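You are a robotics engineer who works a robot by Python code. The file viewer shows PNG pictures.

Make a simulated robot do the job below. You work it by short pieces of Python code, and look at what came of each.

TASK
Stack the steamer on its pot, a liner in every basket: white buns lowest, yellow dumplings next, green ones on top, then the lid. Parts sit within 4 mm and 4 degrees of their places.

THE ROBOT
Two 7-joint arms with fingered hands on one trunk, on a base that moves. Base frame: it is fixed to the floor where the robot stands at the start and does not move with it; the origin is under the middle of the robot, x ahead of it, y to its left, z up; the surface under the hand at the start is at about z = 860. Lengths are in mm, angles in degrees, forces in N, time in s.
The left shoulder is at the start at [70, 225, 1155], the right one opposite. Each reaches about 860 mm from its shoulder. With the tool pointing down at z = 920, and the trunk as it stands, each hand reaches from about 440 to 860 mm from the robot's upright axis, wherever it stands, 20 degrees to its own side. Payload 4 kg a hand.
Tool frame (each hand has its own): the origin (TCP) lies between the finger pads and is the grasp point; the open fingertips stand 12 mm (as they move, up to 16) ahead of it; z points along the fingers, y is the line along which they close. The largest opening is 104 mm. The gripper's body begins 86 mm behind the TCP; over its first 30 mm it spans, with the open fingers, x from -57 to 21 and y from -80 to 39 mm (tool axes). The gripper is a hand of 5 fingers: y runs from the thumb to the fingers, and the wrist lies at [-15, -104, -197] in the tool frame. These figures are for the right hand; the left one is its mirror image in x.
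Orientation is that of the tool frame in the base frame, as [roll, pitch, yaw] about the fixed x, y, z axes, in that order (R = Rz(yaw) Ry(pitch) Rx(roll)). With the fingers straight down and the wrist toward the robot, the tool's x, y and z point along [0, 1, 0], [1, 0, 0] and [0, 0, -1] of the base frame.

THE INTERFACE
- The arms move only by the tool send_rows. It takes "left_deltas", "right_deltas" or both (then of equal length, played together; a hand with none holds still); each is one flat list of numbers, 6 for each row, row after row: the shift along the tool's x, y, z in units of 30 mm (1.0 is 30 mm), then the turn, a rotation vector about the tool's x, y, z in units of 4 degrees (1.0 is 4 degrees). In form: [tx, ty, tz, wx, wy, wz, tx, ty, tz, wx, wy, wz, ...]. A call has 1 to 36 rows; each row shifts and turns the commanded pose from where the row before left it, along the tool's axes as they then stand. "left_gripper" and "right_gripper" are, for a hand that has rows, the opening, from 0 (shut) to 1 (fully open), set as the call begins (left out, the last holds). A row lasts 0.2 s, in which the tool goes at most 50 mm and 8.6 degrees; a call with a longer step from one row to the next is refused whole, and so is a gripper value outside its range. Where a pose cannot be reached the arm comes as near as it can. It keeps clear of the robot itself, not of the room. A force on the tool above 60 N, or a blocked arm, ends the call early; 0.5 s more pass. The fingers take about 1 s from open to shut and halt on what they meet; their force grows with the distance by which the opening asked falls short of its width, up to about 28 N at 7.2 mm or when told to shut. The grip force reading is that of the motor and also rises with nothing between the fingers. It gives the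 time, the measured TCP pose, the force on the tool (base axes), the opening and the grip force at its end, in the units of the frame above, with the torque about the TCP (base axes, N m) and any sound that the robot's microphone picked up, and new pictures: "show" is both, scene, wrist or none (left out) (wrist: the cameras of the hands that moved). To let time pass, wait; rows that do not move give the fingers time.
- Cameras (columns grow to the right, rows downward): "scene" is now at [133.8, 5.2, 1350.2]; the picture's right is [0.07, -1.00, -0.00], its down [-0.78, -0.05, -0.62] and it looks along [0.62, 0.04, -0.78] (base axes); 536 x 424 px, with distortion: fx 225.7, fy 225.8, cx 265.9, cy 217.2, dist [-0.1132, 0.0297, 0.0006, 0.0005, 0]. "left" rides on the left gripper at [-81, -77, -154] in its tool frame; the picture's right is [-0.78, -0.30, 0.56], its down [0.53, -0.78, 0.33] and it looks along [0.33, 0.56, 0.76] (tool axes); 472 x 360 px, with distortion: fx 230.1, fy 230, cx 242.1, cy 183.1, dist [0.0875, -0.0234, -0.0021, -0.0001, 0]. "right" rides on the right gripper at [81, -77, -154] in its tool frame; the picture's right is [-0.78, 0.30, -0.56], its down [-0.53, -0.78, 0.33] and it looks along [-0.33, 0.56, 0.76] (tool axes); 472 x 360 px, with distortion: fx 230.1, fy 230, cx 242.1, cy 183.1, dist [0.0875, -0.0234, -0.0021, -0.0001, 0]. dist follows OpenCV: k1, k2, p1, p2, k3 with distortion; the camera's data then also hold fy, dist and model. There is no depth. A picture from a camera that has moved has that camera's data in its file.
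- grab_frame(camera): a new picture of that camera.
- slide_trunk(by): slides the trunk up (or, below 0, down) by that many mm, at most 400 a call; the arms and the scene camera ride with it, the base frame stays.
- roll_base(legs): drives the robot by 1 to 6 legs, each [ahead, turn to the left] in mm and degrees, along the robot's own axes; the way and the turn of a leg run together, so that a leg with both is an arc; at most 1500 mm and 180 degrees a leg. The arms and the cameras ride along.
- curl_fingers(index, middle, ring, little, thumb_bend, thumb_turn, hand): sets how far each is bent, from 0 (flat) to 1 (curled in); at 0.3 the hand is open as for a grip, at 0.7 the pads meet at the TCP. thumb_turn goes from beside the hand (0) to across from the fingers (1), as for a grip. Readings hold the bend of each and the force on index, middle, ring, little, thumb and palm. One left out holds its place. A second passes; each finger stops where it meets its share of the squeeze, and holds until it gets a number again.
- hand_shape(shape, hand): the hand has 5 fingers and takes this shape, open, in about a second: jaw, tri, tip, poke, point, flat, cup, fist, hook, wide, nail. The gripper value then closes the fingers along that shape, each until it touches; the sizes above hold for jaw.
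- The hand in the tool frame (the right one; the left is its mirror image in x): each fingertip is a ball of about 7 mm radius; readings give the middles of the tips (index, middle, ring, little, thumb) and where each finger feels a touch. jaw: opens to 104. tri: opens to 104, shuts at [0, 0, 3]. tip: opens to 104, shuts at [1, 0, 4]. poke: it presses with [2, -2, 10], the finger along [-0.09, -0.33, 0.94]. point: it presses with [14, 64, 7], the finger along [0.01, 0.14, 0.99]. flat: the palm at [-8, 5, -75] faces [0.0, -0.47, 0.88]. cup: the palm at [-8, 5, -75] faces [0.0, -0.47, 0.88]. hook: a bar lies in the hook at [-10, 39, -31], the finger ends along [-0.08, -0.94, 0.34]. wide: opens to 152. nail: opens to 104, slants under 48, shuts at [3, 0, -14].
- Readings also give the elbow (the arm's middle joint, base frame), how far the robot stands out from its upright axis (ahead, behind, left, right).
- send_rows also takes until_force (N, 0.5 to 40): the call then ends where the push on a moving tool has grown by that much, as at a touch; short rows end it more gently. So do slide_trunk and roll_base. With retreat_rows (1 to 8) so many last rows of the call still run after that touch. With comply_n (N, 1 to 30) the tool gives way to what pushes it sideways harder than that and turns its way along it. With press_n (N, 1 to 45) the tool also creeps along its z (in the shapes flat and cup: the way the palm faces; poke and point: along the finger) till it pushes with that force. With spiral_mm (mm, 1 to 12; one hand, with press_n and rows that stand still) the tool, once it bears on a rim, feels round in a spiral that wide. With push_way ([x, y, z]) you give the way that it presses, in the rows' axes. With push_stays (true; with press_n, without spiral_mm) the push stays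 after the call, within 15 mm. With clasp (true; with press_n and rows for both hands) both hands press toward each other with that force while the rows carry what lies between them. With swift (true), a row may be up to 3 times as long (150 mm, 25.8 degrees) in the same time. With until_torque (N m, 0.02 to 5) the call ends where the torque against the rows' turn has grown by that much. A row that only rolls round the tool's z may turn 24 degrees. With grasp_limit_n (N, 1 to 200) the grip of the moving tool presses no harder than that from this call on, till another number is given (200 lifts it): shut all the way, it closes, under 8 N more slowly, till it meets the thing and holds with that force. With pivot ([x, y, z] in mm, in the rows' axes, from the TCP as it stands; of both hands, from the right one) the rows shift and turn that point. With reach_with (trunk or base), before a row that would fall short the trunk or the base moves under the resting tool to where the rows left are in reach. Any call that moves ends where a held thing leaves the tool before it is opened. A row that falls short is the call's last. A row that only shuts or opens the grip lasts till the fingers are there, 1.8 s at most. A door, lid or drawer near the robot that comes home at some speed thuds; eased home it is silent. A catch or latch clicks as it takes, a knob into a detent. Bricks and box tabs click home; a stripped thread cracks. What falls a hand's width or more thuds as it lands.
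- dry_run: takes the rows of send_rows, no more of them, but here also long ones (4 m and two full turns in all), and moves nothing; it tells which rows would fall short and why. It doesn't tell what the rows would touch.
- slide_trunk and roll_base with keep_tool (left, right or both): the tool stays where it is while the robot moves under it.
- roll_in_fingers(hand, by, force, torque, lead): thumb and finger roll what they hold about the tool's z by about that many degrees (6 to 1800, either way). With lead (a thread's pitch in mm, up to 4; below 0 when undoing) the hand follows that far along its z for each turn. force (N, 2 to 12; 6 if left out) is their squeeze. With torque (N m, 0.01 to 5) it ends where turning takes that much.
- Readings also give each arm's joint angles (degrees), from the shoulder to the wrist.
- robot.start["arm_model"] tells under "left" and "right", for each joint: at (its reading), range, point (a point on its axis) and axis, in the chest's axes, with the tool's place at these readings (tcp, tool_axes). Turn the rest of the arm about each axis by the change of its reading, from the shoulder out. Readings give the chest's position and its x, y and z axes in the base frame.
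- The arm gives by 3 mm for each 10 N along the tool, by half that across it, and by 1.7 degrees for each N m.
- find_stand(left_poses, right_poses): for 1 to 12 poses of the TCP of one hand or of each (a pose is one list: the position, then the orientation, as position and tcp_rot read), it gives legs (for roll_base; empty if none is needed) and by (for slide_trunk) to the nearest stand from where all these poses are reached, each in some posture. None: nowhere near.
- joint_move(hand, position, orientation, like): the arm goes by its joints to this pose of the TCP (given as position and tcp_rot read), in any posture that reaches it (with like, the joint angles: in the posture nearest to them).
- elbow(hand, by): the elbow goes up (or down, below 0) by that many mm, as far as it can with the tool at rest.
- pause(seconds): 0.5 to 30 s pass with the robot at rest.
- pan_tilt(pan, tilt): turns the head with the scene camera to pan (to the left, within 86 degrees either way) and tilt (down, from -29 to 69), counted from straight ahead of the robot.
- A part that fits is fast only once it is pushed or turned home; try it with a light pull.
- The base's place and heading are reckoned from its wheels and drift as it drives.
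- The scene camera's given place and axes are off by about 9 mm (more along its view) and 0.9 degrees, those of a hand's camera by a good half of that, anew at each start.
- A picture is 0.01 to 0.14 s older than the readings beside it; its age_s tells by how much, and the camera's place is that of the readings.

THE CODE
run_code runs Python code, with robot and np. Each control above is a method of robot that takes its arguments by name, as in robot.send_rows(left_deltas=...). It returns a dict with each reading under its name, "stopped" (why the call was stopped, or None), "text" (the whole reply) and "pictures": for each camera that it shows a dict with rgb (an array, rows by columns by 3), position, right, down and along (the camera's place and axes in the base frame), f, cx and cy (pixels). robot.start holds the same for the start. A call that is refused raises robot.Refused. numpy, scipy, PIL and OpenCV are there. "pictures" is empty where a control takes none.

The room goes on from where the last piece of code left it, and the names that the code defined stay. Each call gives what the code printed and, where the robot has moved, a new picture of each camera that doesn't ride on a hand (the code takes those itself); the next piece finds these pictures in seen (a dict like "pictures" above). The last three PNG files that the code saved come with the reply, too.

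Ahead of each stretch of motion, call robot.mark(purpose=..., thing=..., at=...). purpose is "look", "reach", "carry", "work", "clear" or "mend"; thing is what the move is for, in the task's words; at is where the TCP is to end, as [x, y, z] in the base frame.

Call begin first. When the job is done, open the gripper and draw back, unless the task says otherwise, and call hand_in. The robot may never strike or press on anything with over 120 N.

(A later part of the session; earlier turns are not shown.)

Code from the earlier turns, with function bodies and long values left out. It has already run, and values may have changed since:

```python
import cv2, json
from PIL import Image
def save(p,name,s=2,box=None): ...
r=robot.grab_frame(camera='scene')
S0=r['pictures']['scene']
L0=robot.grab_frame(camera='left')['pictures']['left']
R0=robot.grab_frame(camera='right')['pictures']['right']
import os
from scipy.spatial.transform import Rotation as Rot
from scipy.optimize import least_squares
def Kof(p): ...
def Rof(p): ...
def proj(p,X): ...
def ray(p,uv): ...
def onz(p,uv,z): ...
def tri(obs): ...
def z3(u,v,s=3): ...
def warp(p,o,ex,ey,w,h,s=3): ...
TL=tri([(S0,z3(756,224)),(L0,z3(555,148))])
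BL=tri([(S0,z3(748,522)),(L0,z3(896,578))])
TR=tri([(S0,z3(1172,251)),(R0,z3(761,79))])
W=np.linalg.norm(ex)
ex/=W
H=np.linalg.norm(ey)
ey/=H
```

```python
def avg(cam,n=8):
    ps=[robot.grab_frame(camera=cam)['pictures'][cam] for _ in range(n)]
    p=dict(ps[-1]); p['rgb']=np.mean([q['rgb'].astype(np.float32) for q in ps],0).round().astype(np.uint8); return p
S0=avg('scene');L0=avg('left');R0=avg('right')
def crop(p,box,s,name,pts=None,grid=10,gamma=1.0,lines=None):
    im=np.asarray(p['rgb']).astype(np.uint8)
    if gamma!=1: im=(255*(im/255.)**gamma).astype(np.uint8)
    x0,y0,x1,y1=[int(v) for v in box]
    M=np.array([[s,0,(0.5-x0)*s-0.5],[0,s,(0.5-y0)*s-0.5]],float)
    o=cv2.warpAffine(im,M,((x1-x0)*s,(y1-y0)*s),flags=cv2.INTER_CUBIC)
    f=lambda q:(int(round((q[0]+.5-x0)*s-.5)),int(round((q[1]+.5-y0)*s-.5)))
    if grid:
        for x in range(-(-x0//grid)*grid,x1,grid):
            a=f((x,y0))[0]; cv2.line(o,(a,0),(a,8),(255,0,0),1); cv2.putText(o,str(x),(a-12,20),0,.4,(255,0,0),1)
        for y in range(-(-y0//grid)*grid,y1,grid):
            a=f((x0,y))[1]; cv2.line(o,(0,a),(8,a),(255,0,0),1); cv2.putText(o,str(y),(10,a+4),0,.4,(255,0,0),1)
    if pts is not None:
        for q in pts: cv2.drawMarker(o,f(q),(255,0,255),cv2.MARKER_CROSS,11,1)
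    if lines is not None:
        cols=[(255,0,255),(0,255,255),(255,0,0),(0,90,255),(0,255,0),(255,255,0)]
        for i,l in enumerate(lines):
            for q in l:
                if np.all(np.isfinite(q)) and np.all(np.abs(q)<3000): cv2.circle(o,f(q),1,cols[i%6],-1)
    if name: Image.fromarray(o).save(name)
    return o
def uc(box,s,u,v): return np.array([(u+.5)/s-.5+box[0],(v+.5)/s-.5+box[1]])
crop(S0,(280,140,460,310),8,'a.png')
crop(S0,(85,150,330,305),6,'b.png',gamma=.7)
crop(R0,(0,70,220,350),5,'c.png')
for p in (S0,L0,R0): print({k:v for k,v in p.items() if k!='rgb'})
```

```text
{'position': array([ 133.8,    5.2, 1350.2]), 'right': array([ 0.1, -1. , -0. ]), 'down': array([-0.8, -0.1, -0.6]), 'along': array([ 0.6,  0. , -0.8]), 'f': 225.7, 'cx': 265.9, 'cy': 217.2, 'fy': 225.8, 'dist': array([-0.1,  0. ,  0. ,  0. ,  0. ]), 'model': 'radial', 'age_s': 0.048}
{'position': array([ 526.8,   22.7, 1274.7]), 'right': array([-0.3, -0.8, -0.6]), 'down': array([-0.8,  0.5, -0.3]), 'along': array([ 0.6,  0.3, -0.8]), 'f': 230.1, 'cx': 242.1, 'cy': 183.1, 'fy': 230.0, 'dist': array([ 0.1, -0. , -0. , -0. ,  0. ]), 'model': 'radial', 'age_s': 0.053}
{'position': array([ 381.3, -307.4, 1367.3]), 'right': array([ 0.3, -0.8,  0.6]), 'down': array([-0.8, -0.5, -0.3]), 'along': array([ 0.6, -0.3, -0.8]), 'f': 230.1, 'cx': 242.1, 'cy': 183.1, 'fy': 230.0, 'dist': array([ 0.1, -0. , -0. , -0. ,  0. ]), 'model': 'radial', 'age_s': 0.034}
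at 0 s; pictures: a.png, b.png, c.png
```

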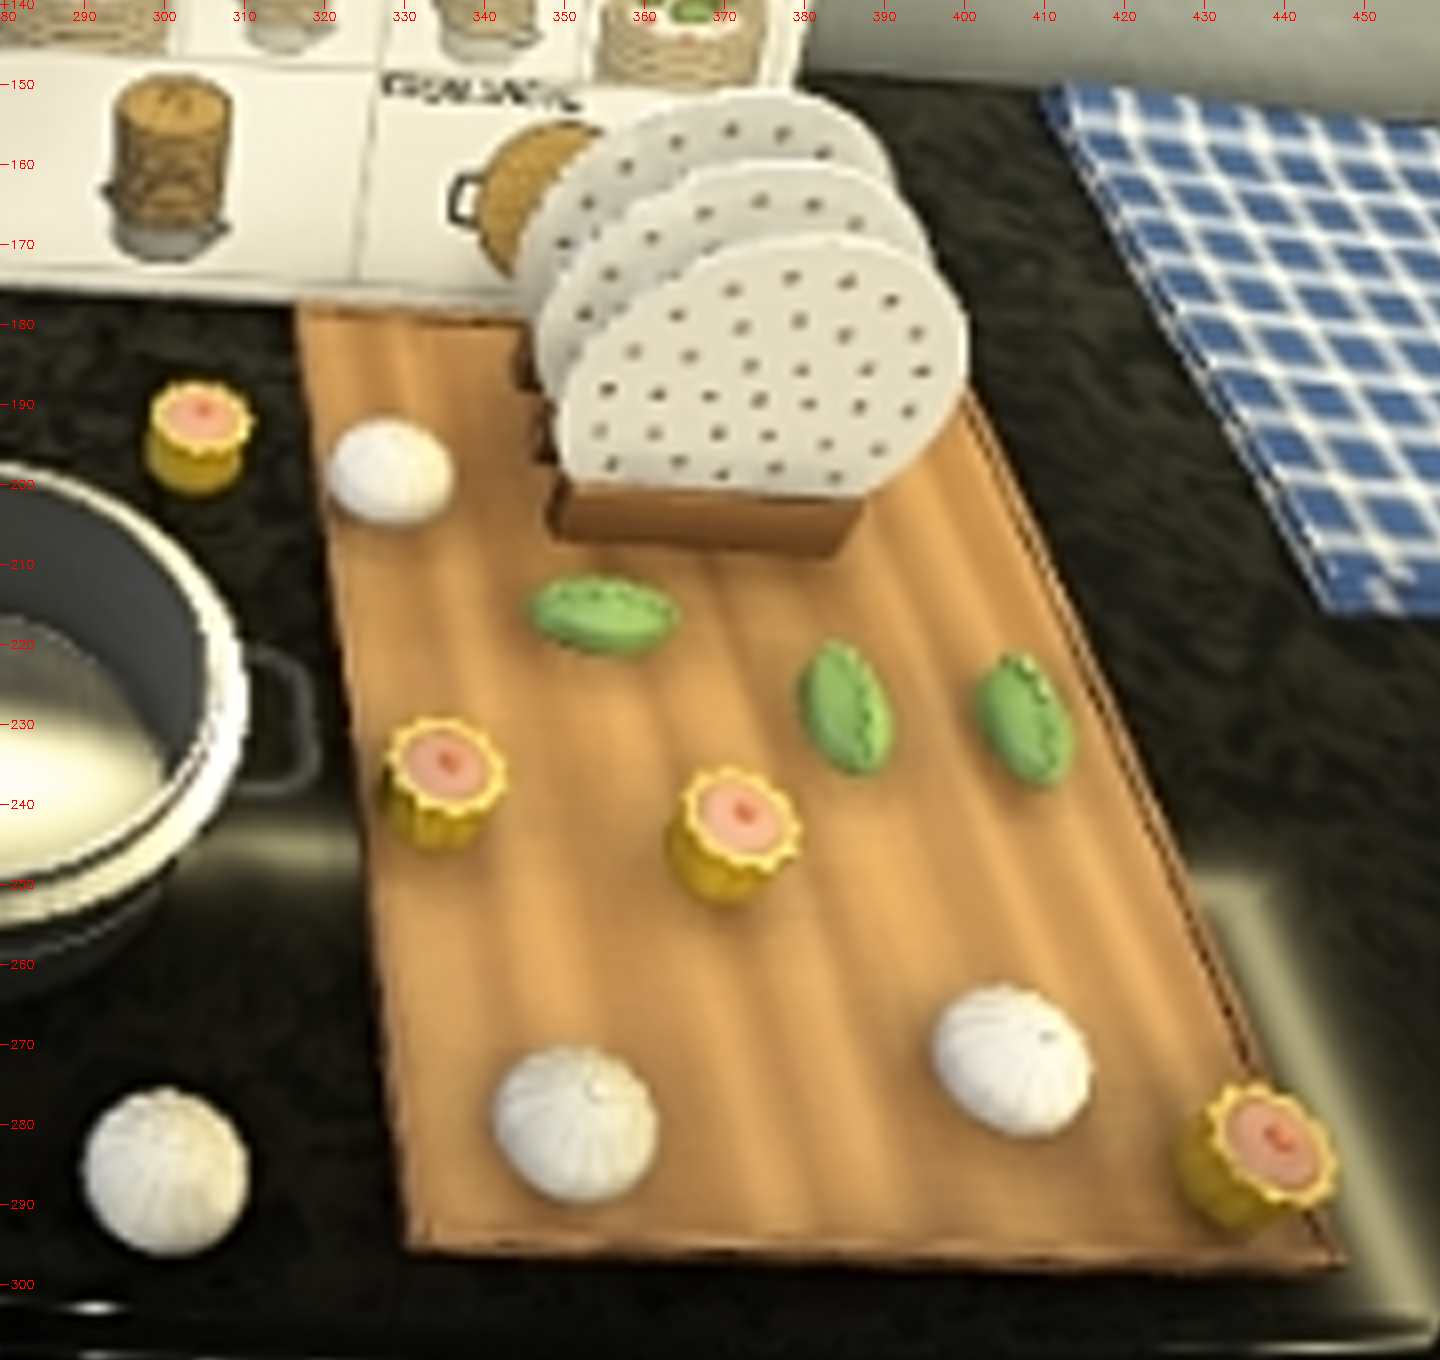

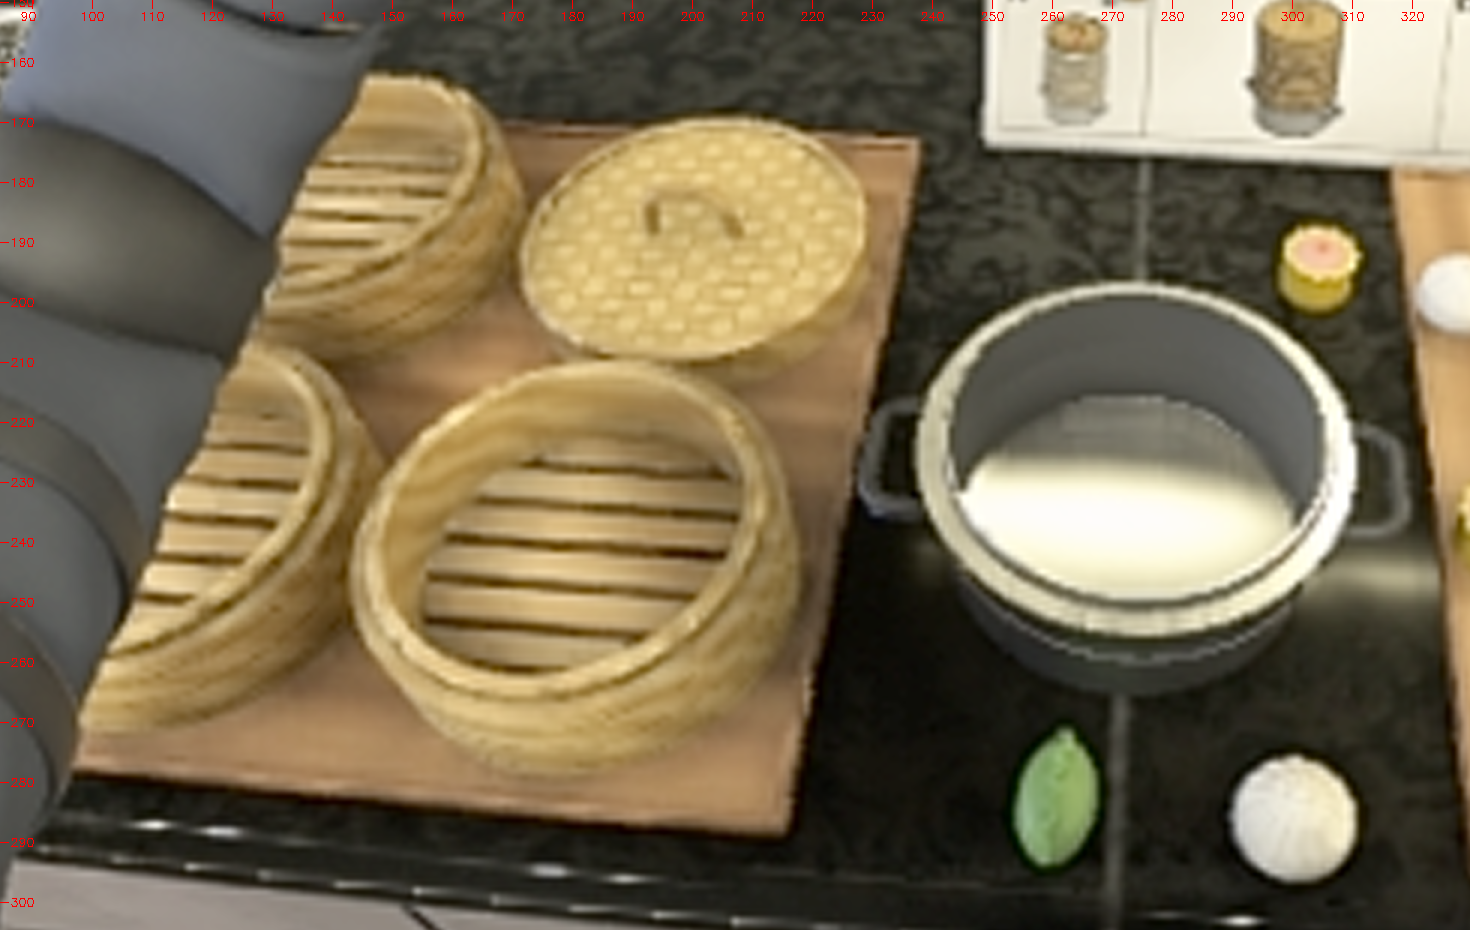

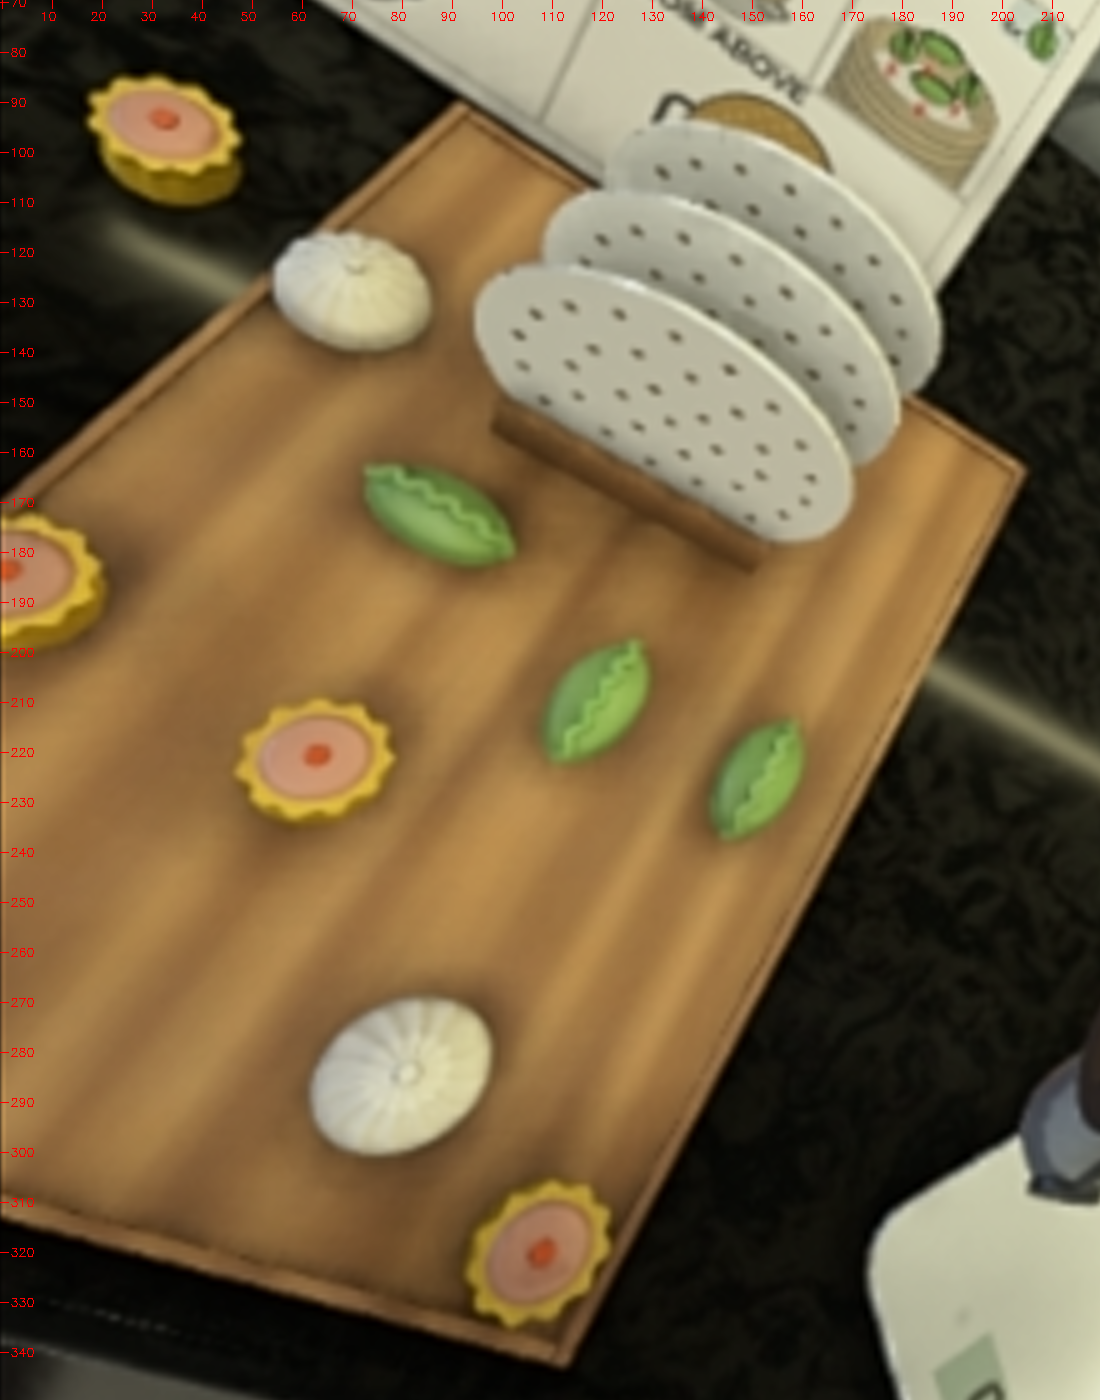

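```python
crop(S0,(240,65,400,185),9,'a.png')
crop(L0,(175,0,472,220),5,'b.png')
crop(R0,(0,0,270,135),6,'c.png')
```

```text
at 0 s; pictures: a.png, b.png, c.png
```

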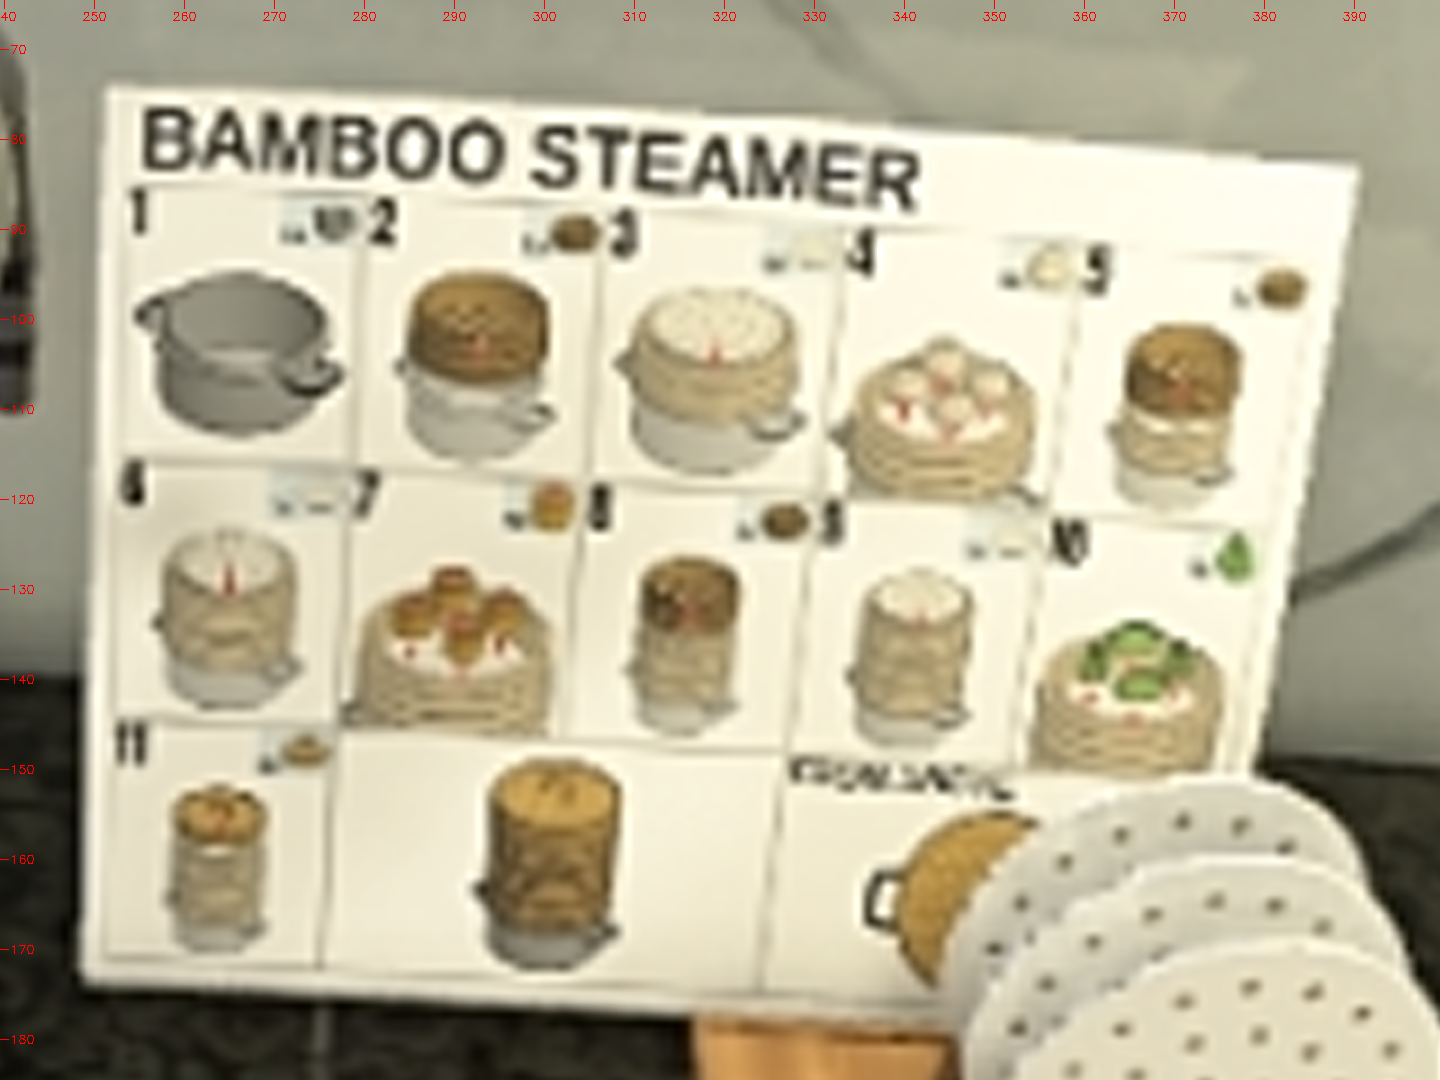

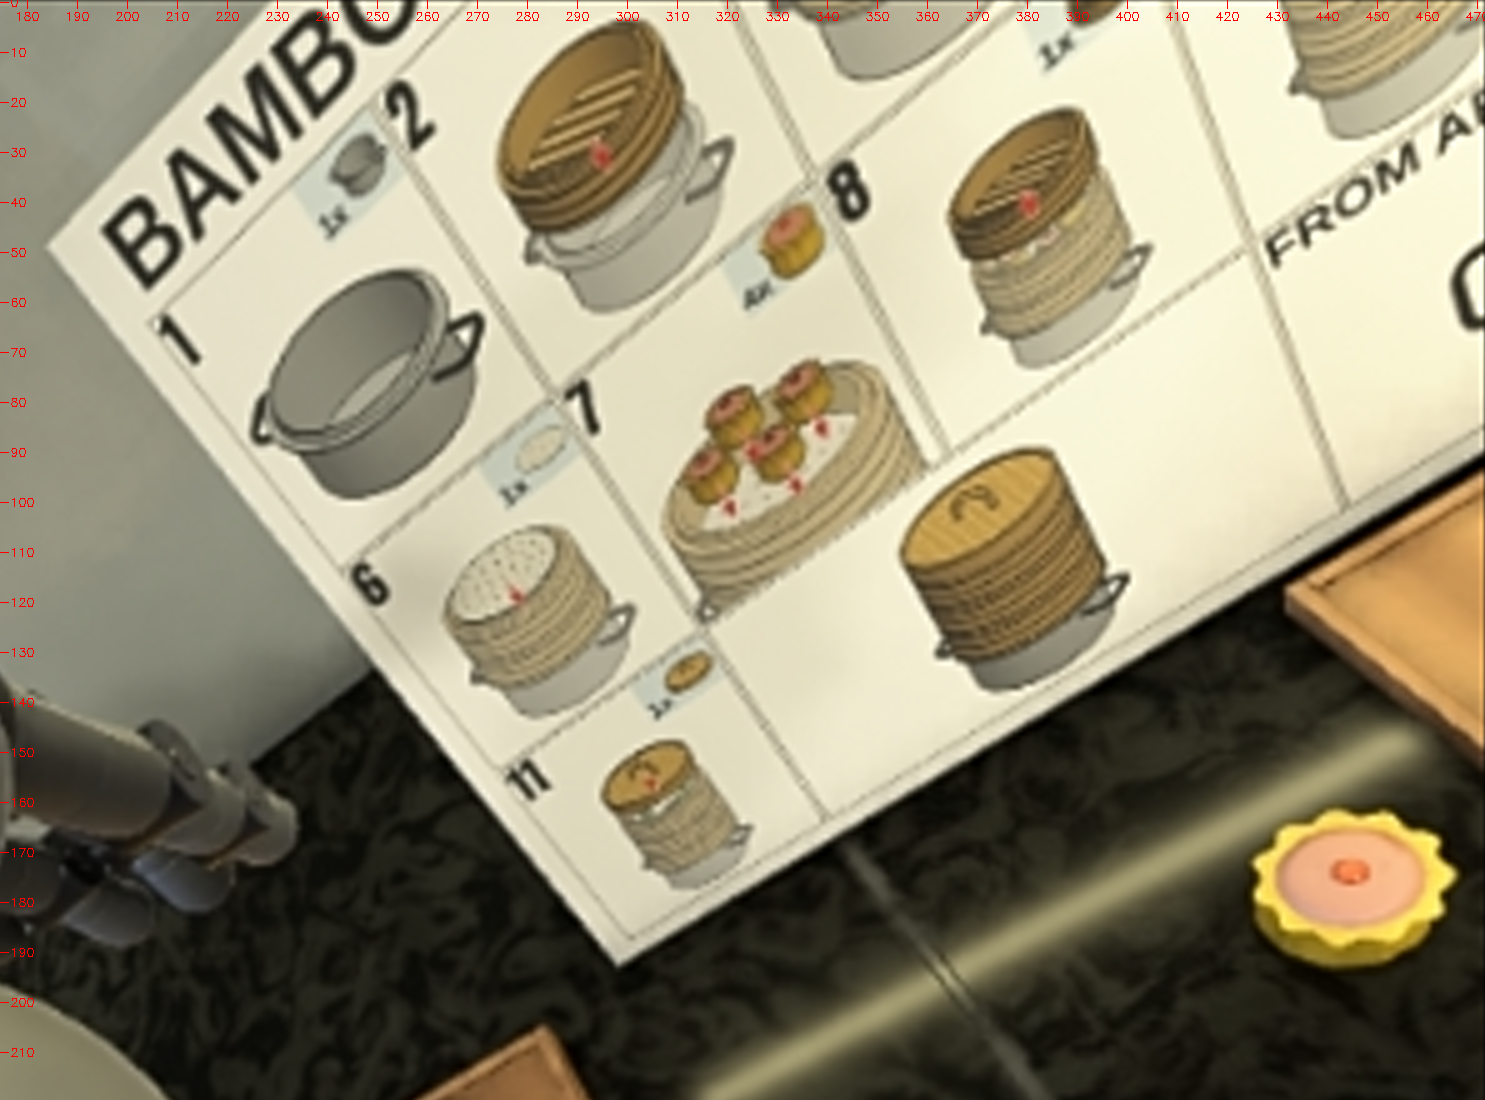

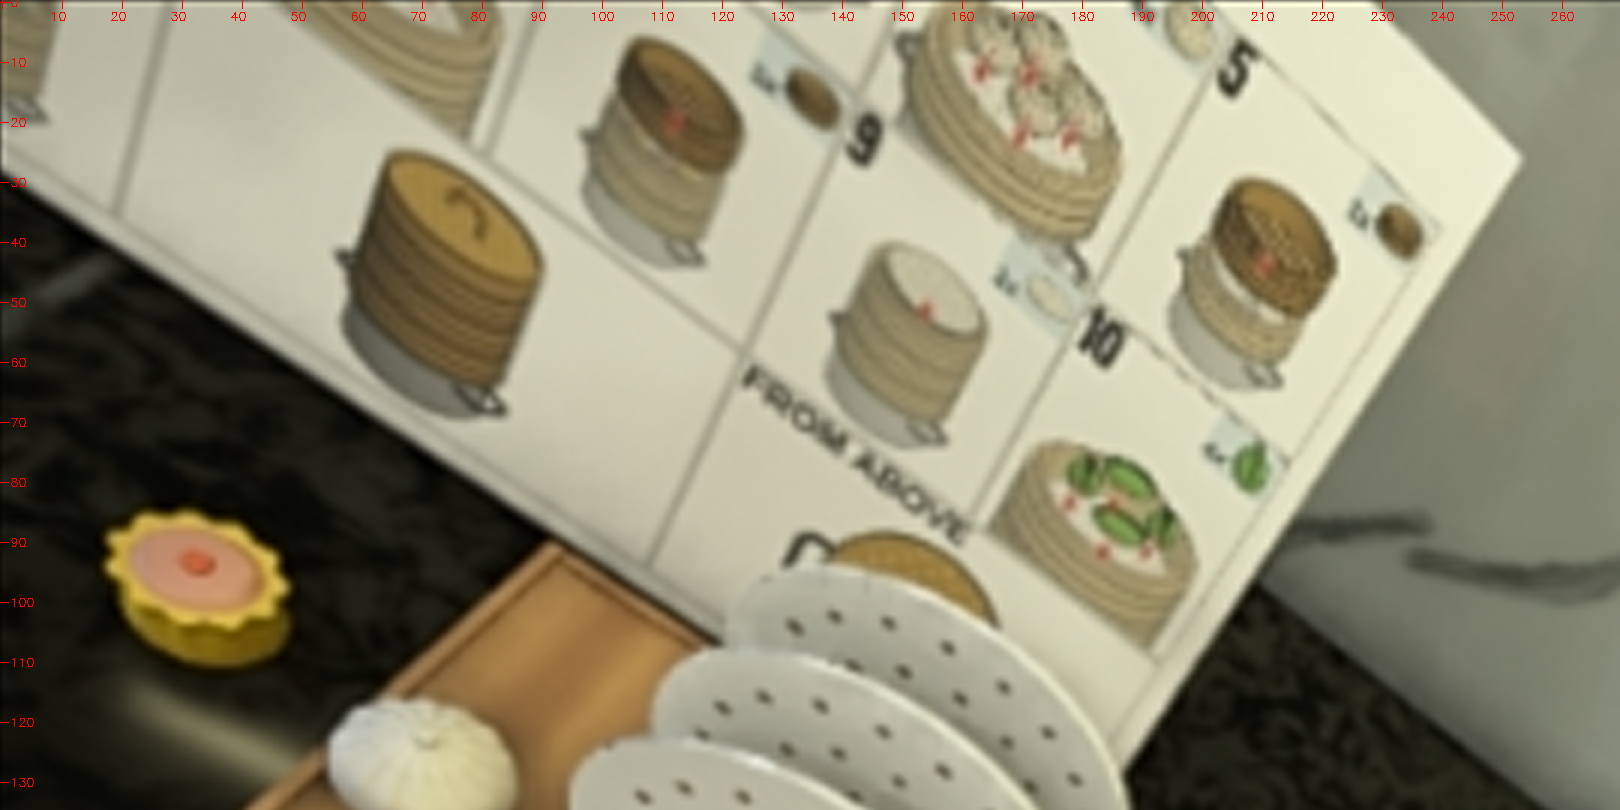

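```python
crop(L0,(130,140,472,360),5,'a.png',gamma=.75)
```

```text
at 0 s; pictures: a.png
```

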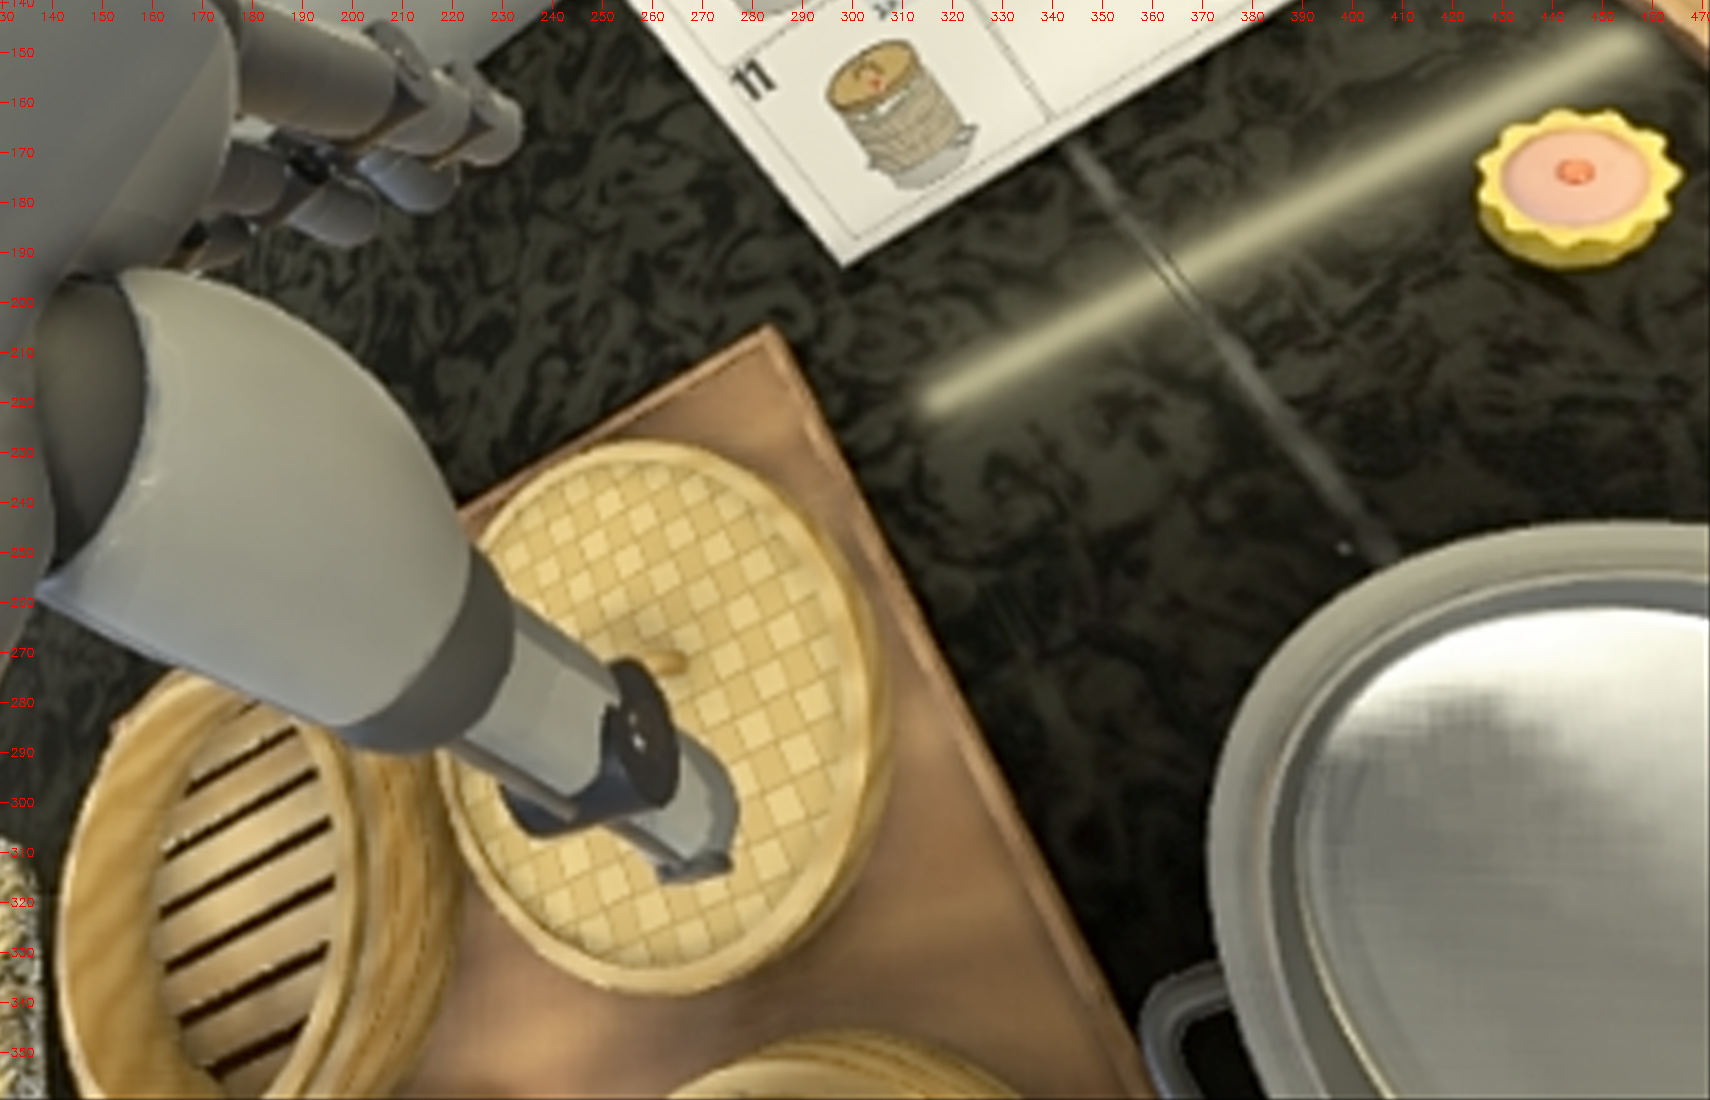

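```python
VIEWS={'S0':('scene',S0),'L0':('left',L0),'R0':('right',R0)}
OBS={}
def add(view,box,s,d,w=1.0):
    for k,(u,v) in d.items(): OBS.setdefault(k,{})[view]=(uc(box,s,u,v),w)
add('S0',(280,140),8,dict(siu1=(204,411),siu2=(449,762),siu3=(744,813),siu4=(1278,1137),bun3=(1046,1036),RbFL=(297,306),RbNR=(1347,1265),rackBL=(556,541),rackBR=(836,559),RbNL=(406,1248)))
add('R0',(0,70),5,dict(siu1=(165,119),siu2=(8,571),siu3=(318,755),siu4=(542,1252),bun3=(406,1073),RbFL=(460,100),RbNR=(568,1368),rackBL=(493,428),rackBR=(753,573),RbFR=(1027,470)))
hs=[(613,464),(601,431),(608,389),(634,351),(678,315),(733,290),(792,277),(847,282),(891,300),(917,333),(922,371),(909,411),(879,449),(834,477)]
hr=[(545,401),(524,366),(519,335),(536,314),(570,307),(619,314),(674,337),(730,370),(773,407),(802,445),(812,479),(805,502),(783,516),(751,518)]
add('S0',(280,140),8,{f'h{i}':q for i,q in enumerate(hs)}); add('R0',(0,70),5,{f'h{i}':q for i,q in enumerate(hr)})
add('S0',(240,65),9,dict(cTL=(106,86),cTR=(1359,168),cBL=(81,983),c2a=(481,348),c6a=(231,583),c8a=(688,615),c11=(305,751),c7i=(551,507),c8i=(785,522),c5i=(1281,289),c5a=(1177,392),c10i=(1236,558),c7l=(411,651),c7r=(502,645),c4l=(905,409),c9a=(921,618),cg1=(320,967),cg2=(761,993),cg3=(784,753)))
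add('L0',(175,0),5,dict(cTL=(47,246),cBL=(618,967),c2a=(602,157),c6a=(516,596),c8a=(1030,205),c11=(688,672),c7i=(793,241),c7l=(730,508),c7r=(822,428),cg1=(828,818),cg2=(1347,507),cg3=(1251,248),siu1=(1351,872),RbFL=(1286,587),LbFR=(543,1026)))
add('R0',(0,0),6,dict(cTR=(1523,159),c8a=(674,123),c8i=(813,98),c5i=(1400,232),c5a=(1263,264),c10i=(1251,467),c4l=(983,70),c9a=(925,310),cg1=(116,215),cg2=(648,567),cg3=(742,353)))
add('S0',(85,150),6,dict(LbFR=(920,139),LbNR=(789,835)))
CAL={c:np.zeros(6) for c in ('scene','left','right')}
def corr(p,c):
    q=dict(p); R=Rof(p); q['position']=p['position']+R@c[:3]
    Rn=R@Rot.from_rotvec(np.radians(c[3:])).as_matrix(); q['right'],q['down'],q['along']=Rn.T
    return q
VC={}
def V(n):
    cam,p=VIEWS[n]; return corr(corr(p,CAL[cam]),VC.get(n,np.zeros(6)))
PT={}
EQZ=[['siu2','siu3','siu4'],['RbFL','RbNR','LbFR'],['cTL','cTR'],['cg1','cg2'],['rackBL','rackBR']]
ZP={}
FIX={}
def BA(verbose=True,vs=(0.4,0.08)):
    names=[k for k in OBS if len(OBS[k])>1 or k in FIX]
    for k in names:
        if k not in PT: PT[k]=FIX[k][0] if k in FIX else tri([(V(v),o[0]) for v,o in OBS[k].items()])[0]
    cams=list(CAL); vn=[v for v in VIEWS if any(v in OBS[k] for k in names)]
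    idx={k:i for i,k in enumerate(names)}
    per={v:([idx[k] for k in names if v in OBS[k]],np.array([OBS[k][v][0] for k in names if v in OBS[k]]),np.array([OBS[k][v][1] for k in names if v in OBS[k]])) for v in vn}
    x0=np.r_[np.concatenate([CAL[c] for c in cams]),np.concatenate([VC.get(v,np.zeros(6)) for v in vn]),np.concatenate([PT[k] for k in names])]
    n1=18+6*len(vn)
    def f(x):
        P=x[n1:].reshape(-1,3); r=[]
        for j,v in enumerate(vn):
            cam,p=VIEWS[v]; i=cams.index(cam); vc=x[18+6*j:24+6*j]
            I,U,w=per[v]
            r.append(((proj(corr(corr(p,x[6*i:6*i+6]),vc),P[I])-U)*w[:,None]/0.35).ravel())
            r.append(vc/np.array([vs[0]]*3+[vs[1]]*3))
        for i,c in enumerate(cams):
            s=np.array([5,5,8,.55,.55,.55])*(1 if c=='scene' else .6); r.append(x[6*i:6*i+6]/s)
        for g in EQZ:
            z=P[[idx[k] for k in g if k in idx],2]; r.append((z-z.mean())/0.7)
        for k,(z,s) in ZP.items(): r.append([(P[idx[k],2]-z)/s])
        for k,(X,s) in FIX.items(): r.append((P[idx[k]]-X)/s)
        return np.concatenate(r)
    o=least_squares(f,x0,loss='soft_l1',f_scale=2.5)
    x=o.x
    for i,c in enumerate(cams): CAL[c]=x[6*i:6*i+6]
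    for j,v in enumerate(vn): VC[v]=x[18+6*j:24+6*j]
    for k in names: PT[k]=x[n1:].reshape(-1,3)[idx[k]]
    sd=np.sqrt(np.diag(np.linalg.pinv(o.jac.T@o.jac)))
    for i,c in enumerate(cams): print(c,np.round(CAL[c],2).tolist(),'sd',np.round(sd[6*i:6*i+6],2).tolist())
    print('cost',o.cost)
    for k in names:
        e={v:round(float(np.linalg.norm(proj(V(v),PT[k])[0]-q[0])),1) for v,q in OBS[k].items()}
        if verbose or max(e.values())>1.0: print(k,PT[k],sd[n1+3*idx[k]:n1+3*idx[k]+3],e)
BA()
```

```text
scene [0.38, -8.62, -2.33, 0.51, 0.31, -0.88] sd [3.63, 3.66, 3.66, 0.24, 0.28, 0.24]
left [0.26, 2.14, 3.22, -0.24, 0.07, -0.34] sd [2.63, 2.59, 3.88, 0.29, 0.28, 0.27]
right [0.7, 1.36, 0.14, -0.41, -0.11, 0.47] sd [2.75, 2.59, 3.2, 0.24, 0.24, 0.24]
cost 19.57008699853927
siu1 [632.8 -81.9 886.6] [4.4 2.7 6.7] {'S0': 0.3, 'R0': 0.1, 'L0': 0.1}
siu2 [ 474.1 -153.7  894.4] [3.2 2.5 6.5] {'S0': 0.2, 'R0': 0.1}
siu3 [ 461.2 -246.2  894.6] [3.2 2.8 6.5] {'S0': 0.1, 'R0': 0.0}
siu4 [ 358.6 -384.4  894.8] [3.2 3.9 6.5] {'S0': 0.2, 'R0': 0.1}
bun3 [ 389.2 -322.2  894.6] [3.1 3.4 6.6] {'S0': 0.6, 'R0': 0.4}
RbFL [ 720.7 -127.3  869.2] [5.4 2.8 6.9] {'S0': 0.6, 'R0': 0.3, 'L0': 0.2}
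RbNR [ 331.9 -413.6  868.8] [3.3 4.3 6.9] {'S0': 0.4, 'R0': 0.3}
rackBL [ 599.4 -215.2  866.5] [4.2 2.8 7.1] {'S0': 0.5, 'R0': 0.4}
rackBR [ 600.  -324.5  866.3] [4.3 3.5 7.1] {'S0': 0.2, 'R0': 0.1}
h0 [ 604.7 -227.9  901.5] [4.2 2.8 6.7] {'S0': 0.1, 'R0': 0.1}
h1 [ 604.9 -218.3  917.5] [4.2 2.7 6.5] {'S0': 0.0, 'R0': 0.0}
h2 [ 604.6 -214.7  937.3] [4.1 2.7 6.2] {'S0': 0.2, 'R0': 0.1}
h3 [ 605.5 -218.1  955.1] [4.1 2.7 6. ] {'S0': 0.0, 'R0': 0.0}
h4 [ 605.2 -227.6  972.2] [4.1 2.7 5.8] {'S0': 0.1, 'R0': 0.0}
h5 [ 605.7 -241.8  984.4] [4.1 2.8 5.7] {'S0': 0.1, 'R0': 0.0}
h6 [ 605.6 -259.3  991.3] [4.1 2.9 5.6] {'S0': 0.1, 'R0': 0.1}
h7 [ 606.9 -278.6  990.2] [4.1 3.  5.6] {'S0': 0.1, 'R0': 0.0}
h8 [ 606.9 -296.1  984.4] [4.1 3.1 5.7] {'S0': 0.0, 'R0': 0.0}
h9 [ 607.5 -311.1  971.2] [4.2 3.3 5.9] {'S0': 0.1, 'R0': 0.0}
h10 [ 607.1 -320.7  954.4] [4.2 3.4 6.1] {'S0': 0.2, 'R0': 0.1}
h11 [ 606.5 -323.7  936.4] [4.2 3.4 6.3] {'S0': 0.1, 'R0': 0.1}
h12 [ 605.5 -320.4  918.1] [4.3 3.4 6.6] {'S0': 0.1, 'R0': 0.1}
h13 [ 605.8 -310.8  901.7] [4.3 3.4 6.8] {'S0': 0.3, 'R0': 0.2}
cTL [ 877.9  100.2 1126.1] [9.2 4.3 4.7] {'S0': 0.2, 'L0': 0.1}
cTR [ 880.7 -320.6 1126.2] [7.5 3.7 4.7] {'S0': 0.1, 'R0': 0.1}
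cBL [728.8 101.3 859.3] [5.8 4.2 7.5] {'S0': 0.1, 'L0': 0.1}
c2a [ 834.4  -29.4 1060.4] [7.9 3.1 5.7] {'S0': 0.3, 'L0': 0.1}
c6a [796.8  51.  988.7] [6.7 3.6 6.3] {'S0': 0.0, 'L0': 0.0}
c8a [ 797.8 -110.6  986.6] [6.  2.8 5.7] {'S0': 0.2, 'L0': 0.2, 'R0': 0.2}
c11 [769.2  21.1 939.4] [6.2 3.4 6.6] {'S0': 0.1, 'L0': 0.1}
c7i [ 813.1  -59.6 1015.9] [6.9 3.  5.9] {'S0': 0.3, 'L0': 0.1}
c8i [ 813.8 -140.3 1015.5] [6.4 2.9 5.6] {'S0': 0.0, 'R0': 0.0}
c5i [ 860.9 -301.1 1091.3] [7.2 3.5 5. ] {'S0': 0.0, 'R0': 0.0}
c5a [ 843.1 -270.8 1060.2] [6.9 3.3 5.2] {'S0': 0.1, 'R0': 0.0}
c10i [ 816.9 -301.3 1014.5] [6.7 3.5 5.8] {'S0': 0.0, 'R0': 0.0}
c7l [789.3 -14.4 970.2] [6.5 3.2 6.4] {'S0': 0.1, 'L0': 0.1}
c7r [789.7 -45.4 974.3] [6.4 3.  6.3] {'S0': 0.1, 'L0': 0.1}
c4l [ 833.4 -176.9 1050.1] [6.6 2.9 5.2] {'S0': 0.0, 'R0': 0.0}
c9a [ 798.7 -191.7  991.2] [6.3 2.9 5.9] {'S0': 0.0, 'R0': 0.0}
cg1 [731.8  10.1 870.2] [5.6 3.4 7.1] {'S0': 0.4, 'L0': 0.2, 'R0': 0.2}
cg2 [ 733.4 -151.9  870.2] [5.5 2.8 7. ] {'S0': 0.4, 'L0': 0.3, 'R0': 0.2}
cg3 [ 775.1 -150.4  946.2] [5.8 2.8 6.1] {'S0': 0.4, 'L0': 0.1, 'R0': 0.1}
LbFR [718.7 135.8 869.2] [5.5 4.5 6.9] {'L0': 0.1, 'S0': 0.3}
at 0 s; pictures: none, as the robot has not moved
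```

```python
ZP['cBL']=(860,1.5); BA(False)
crop(S0,(222,188,326,272),14,'a.png',gamma=.8)
crop(S0,(135,200,228,286),14,'b.png',gamma=1.2)
```

```text
scene [0.5, -8.81, -2.28, 0.51, 0.31, -0.88] sd [3.39, 3.05, 3.62, 0.24, 0.28, 0.24]
left [0.29, 2.12, 2.96, -0.24, 0.07, -0.34] sd [2.61, 2.58, 2.6, 0.29, 0.28, 0.27]
right [0.64, 1.28, 0.01, -0.41, -0.11, 0.47] sd [2.66, 2.44, 2.85, 0.24, 0.24, 0.24]
cost 19.57422768614588
at 0 s; pictures: a.png, b.png
```

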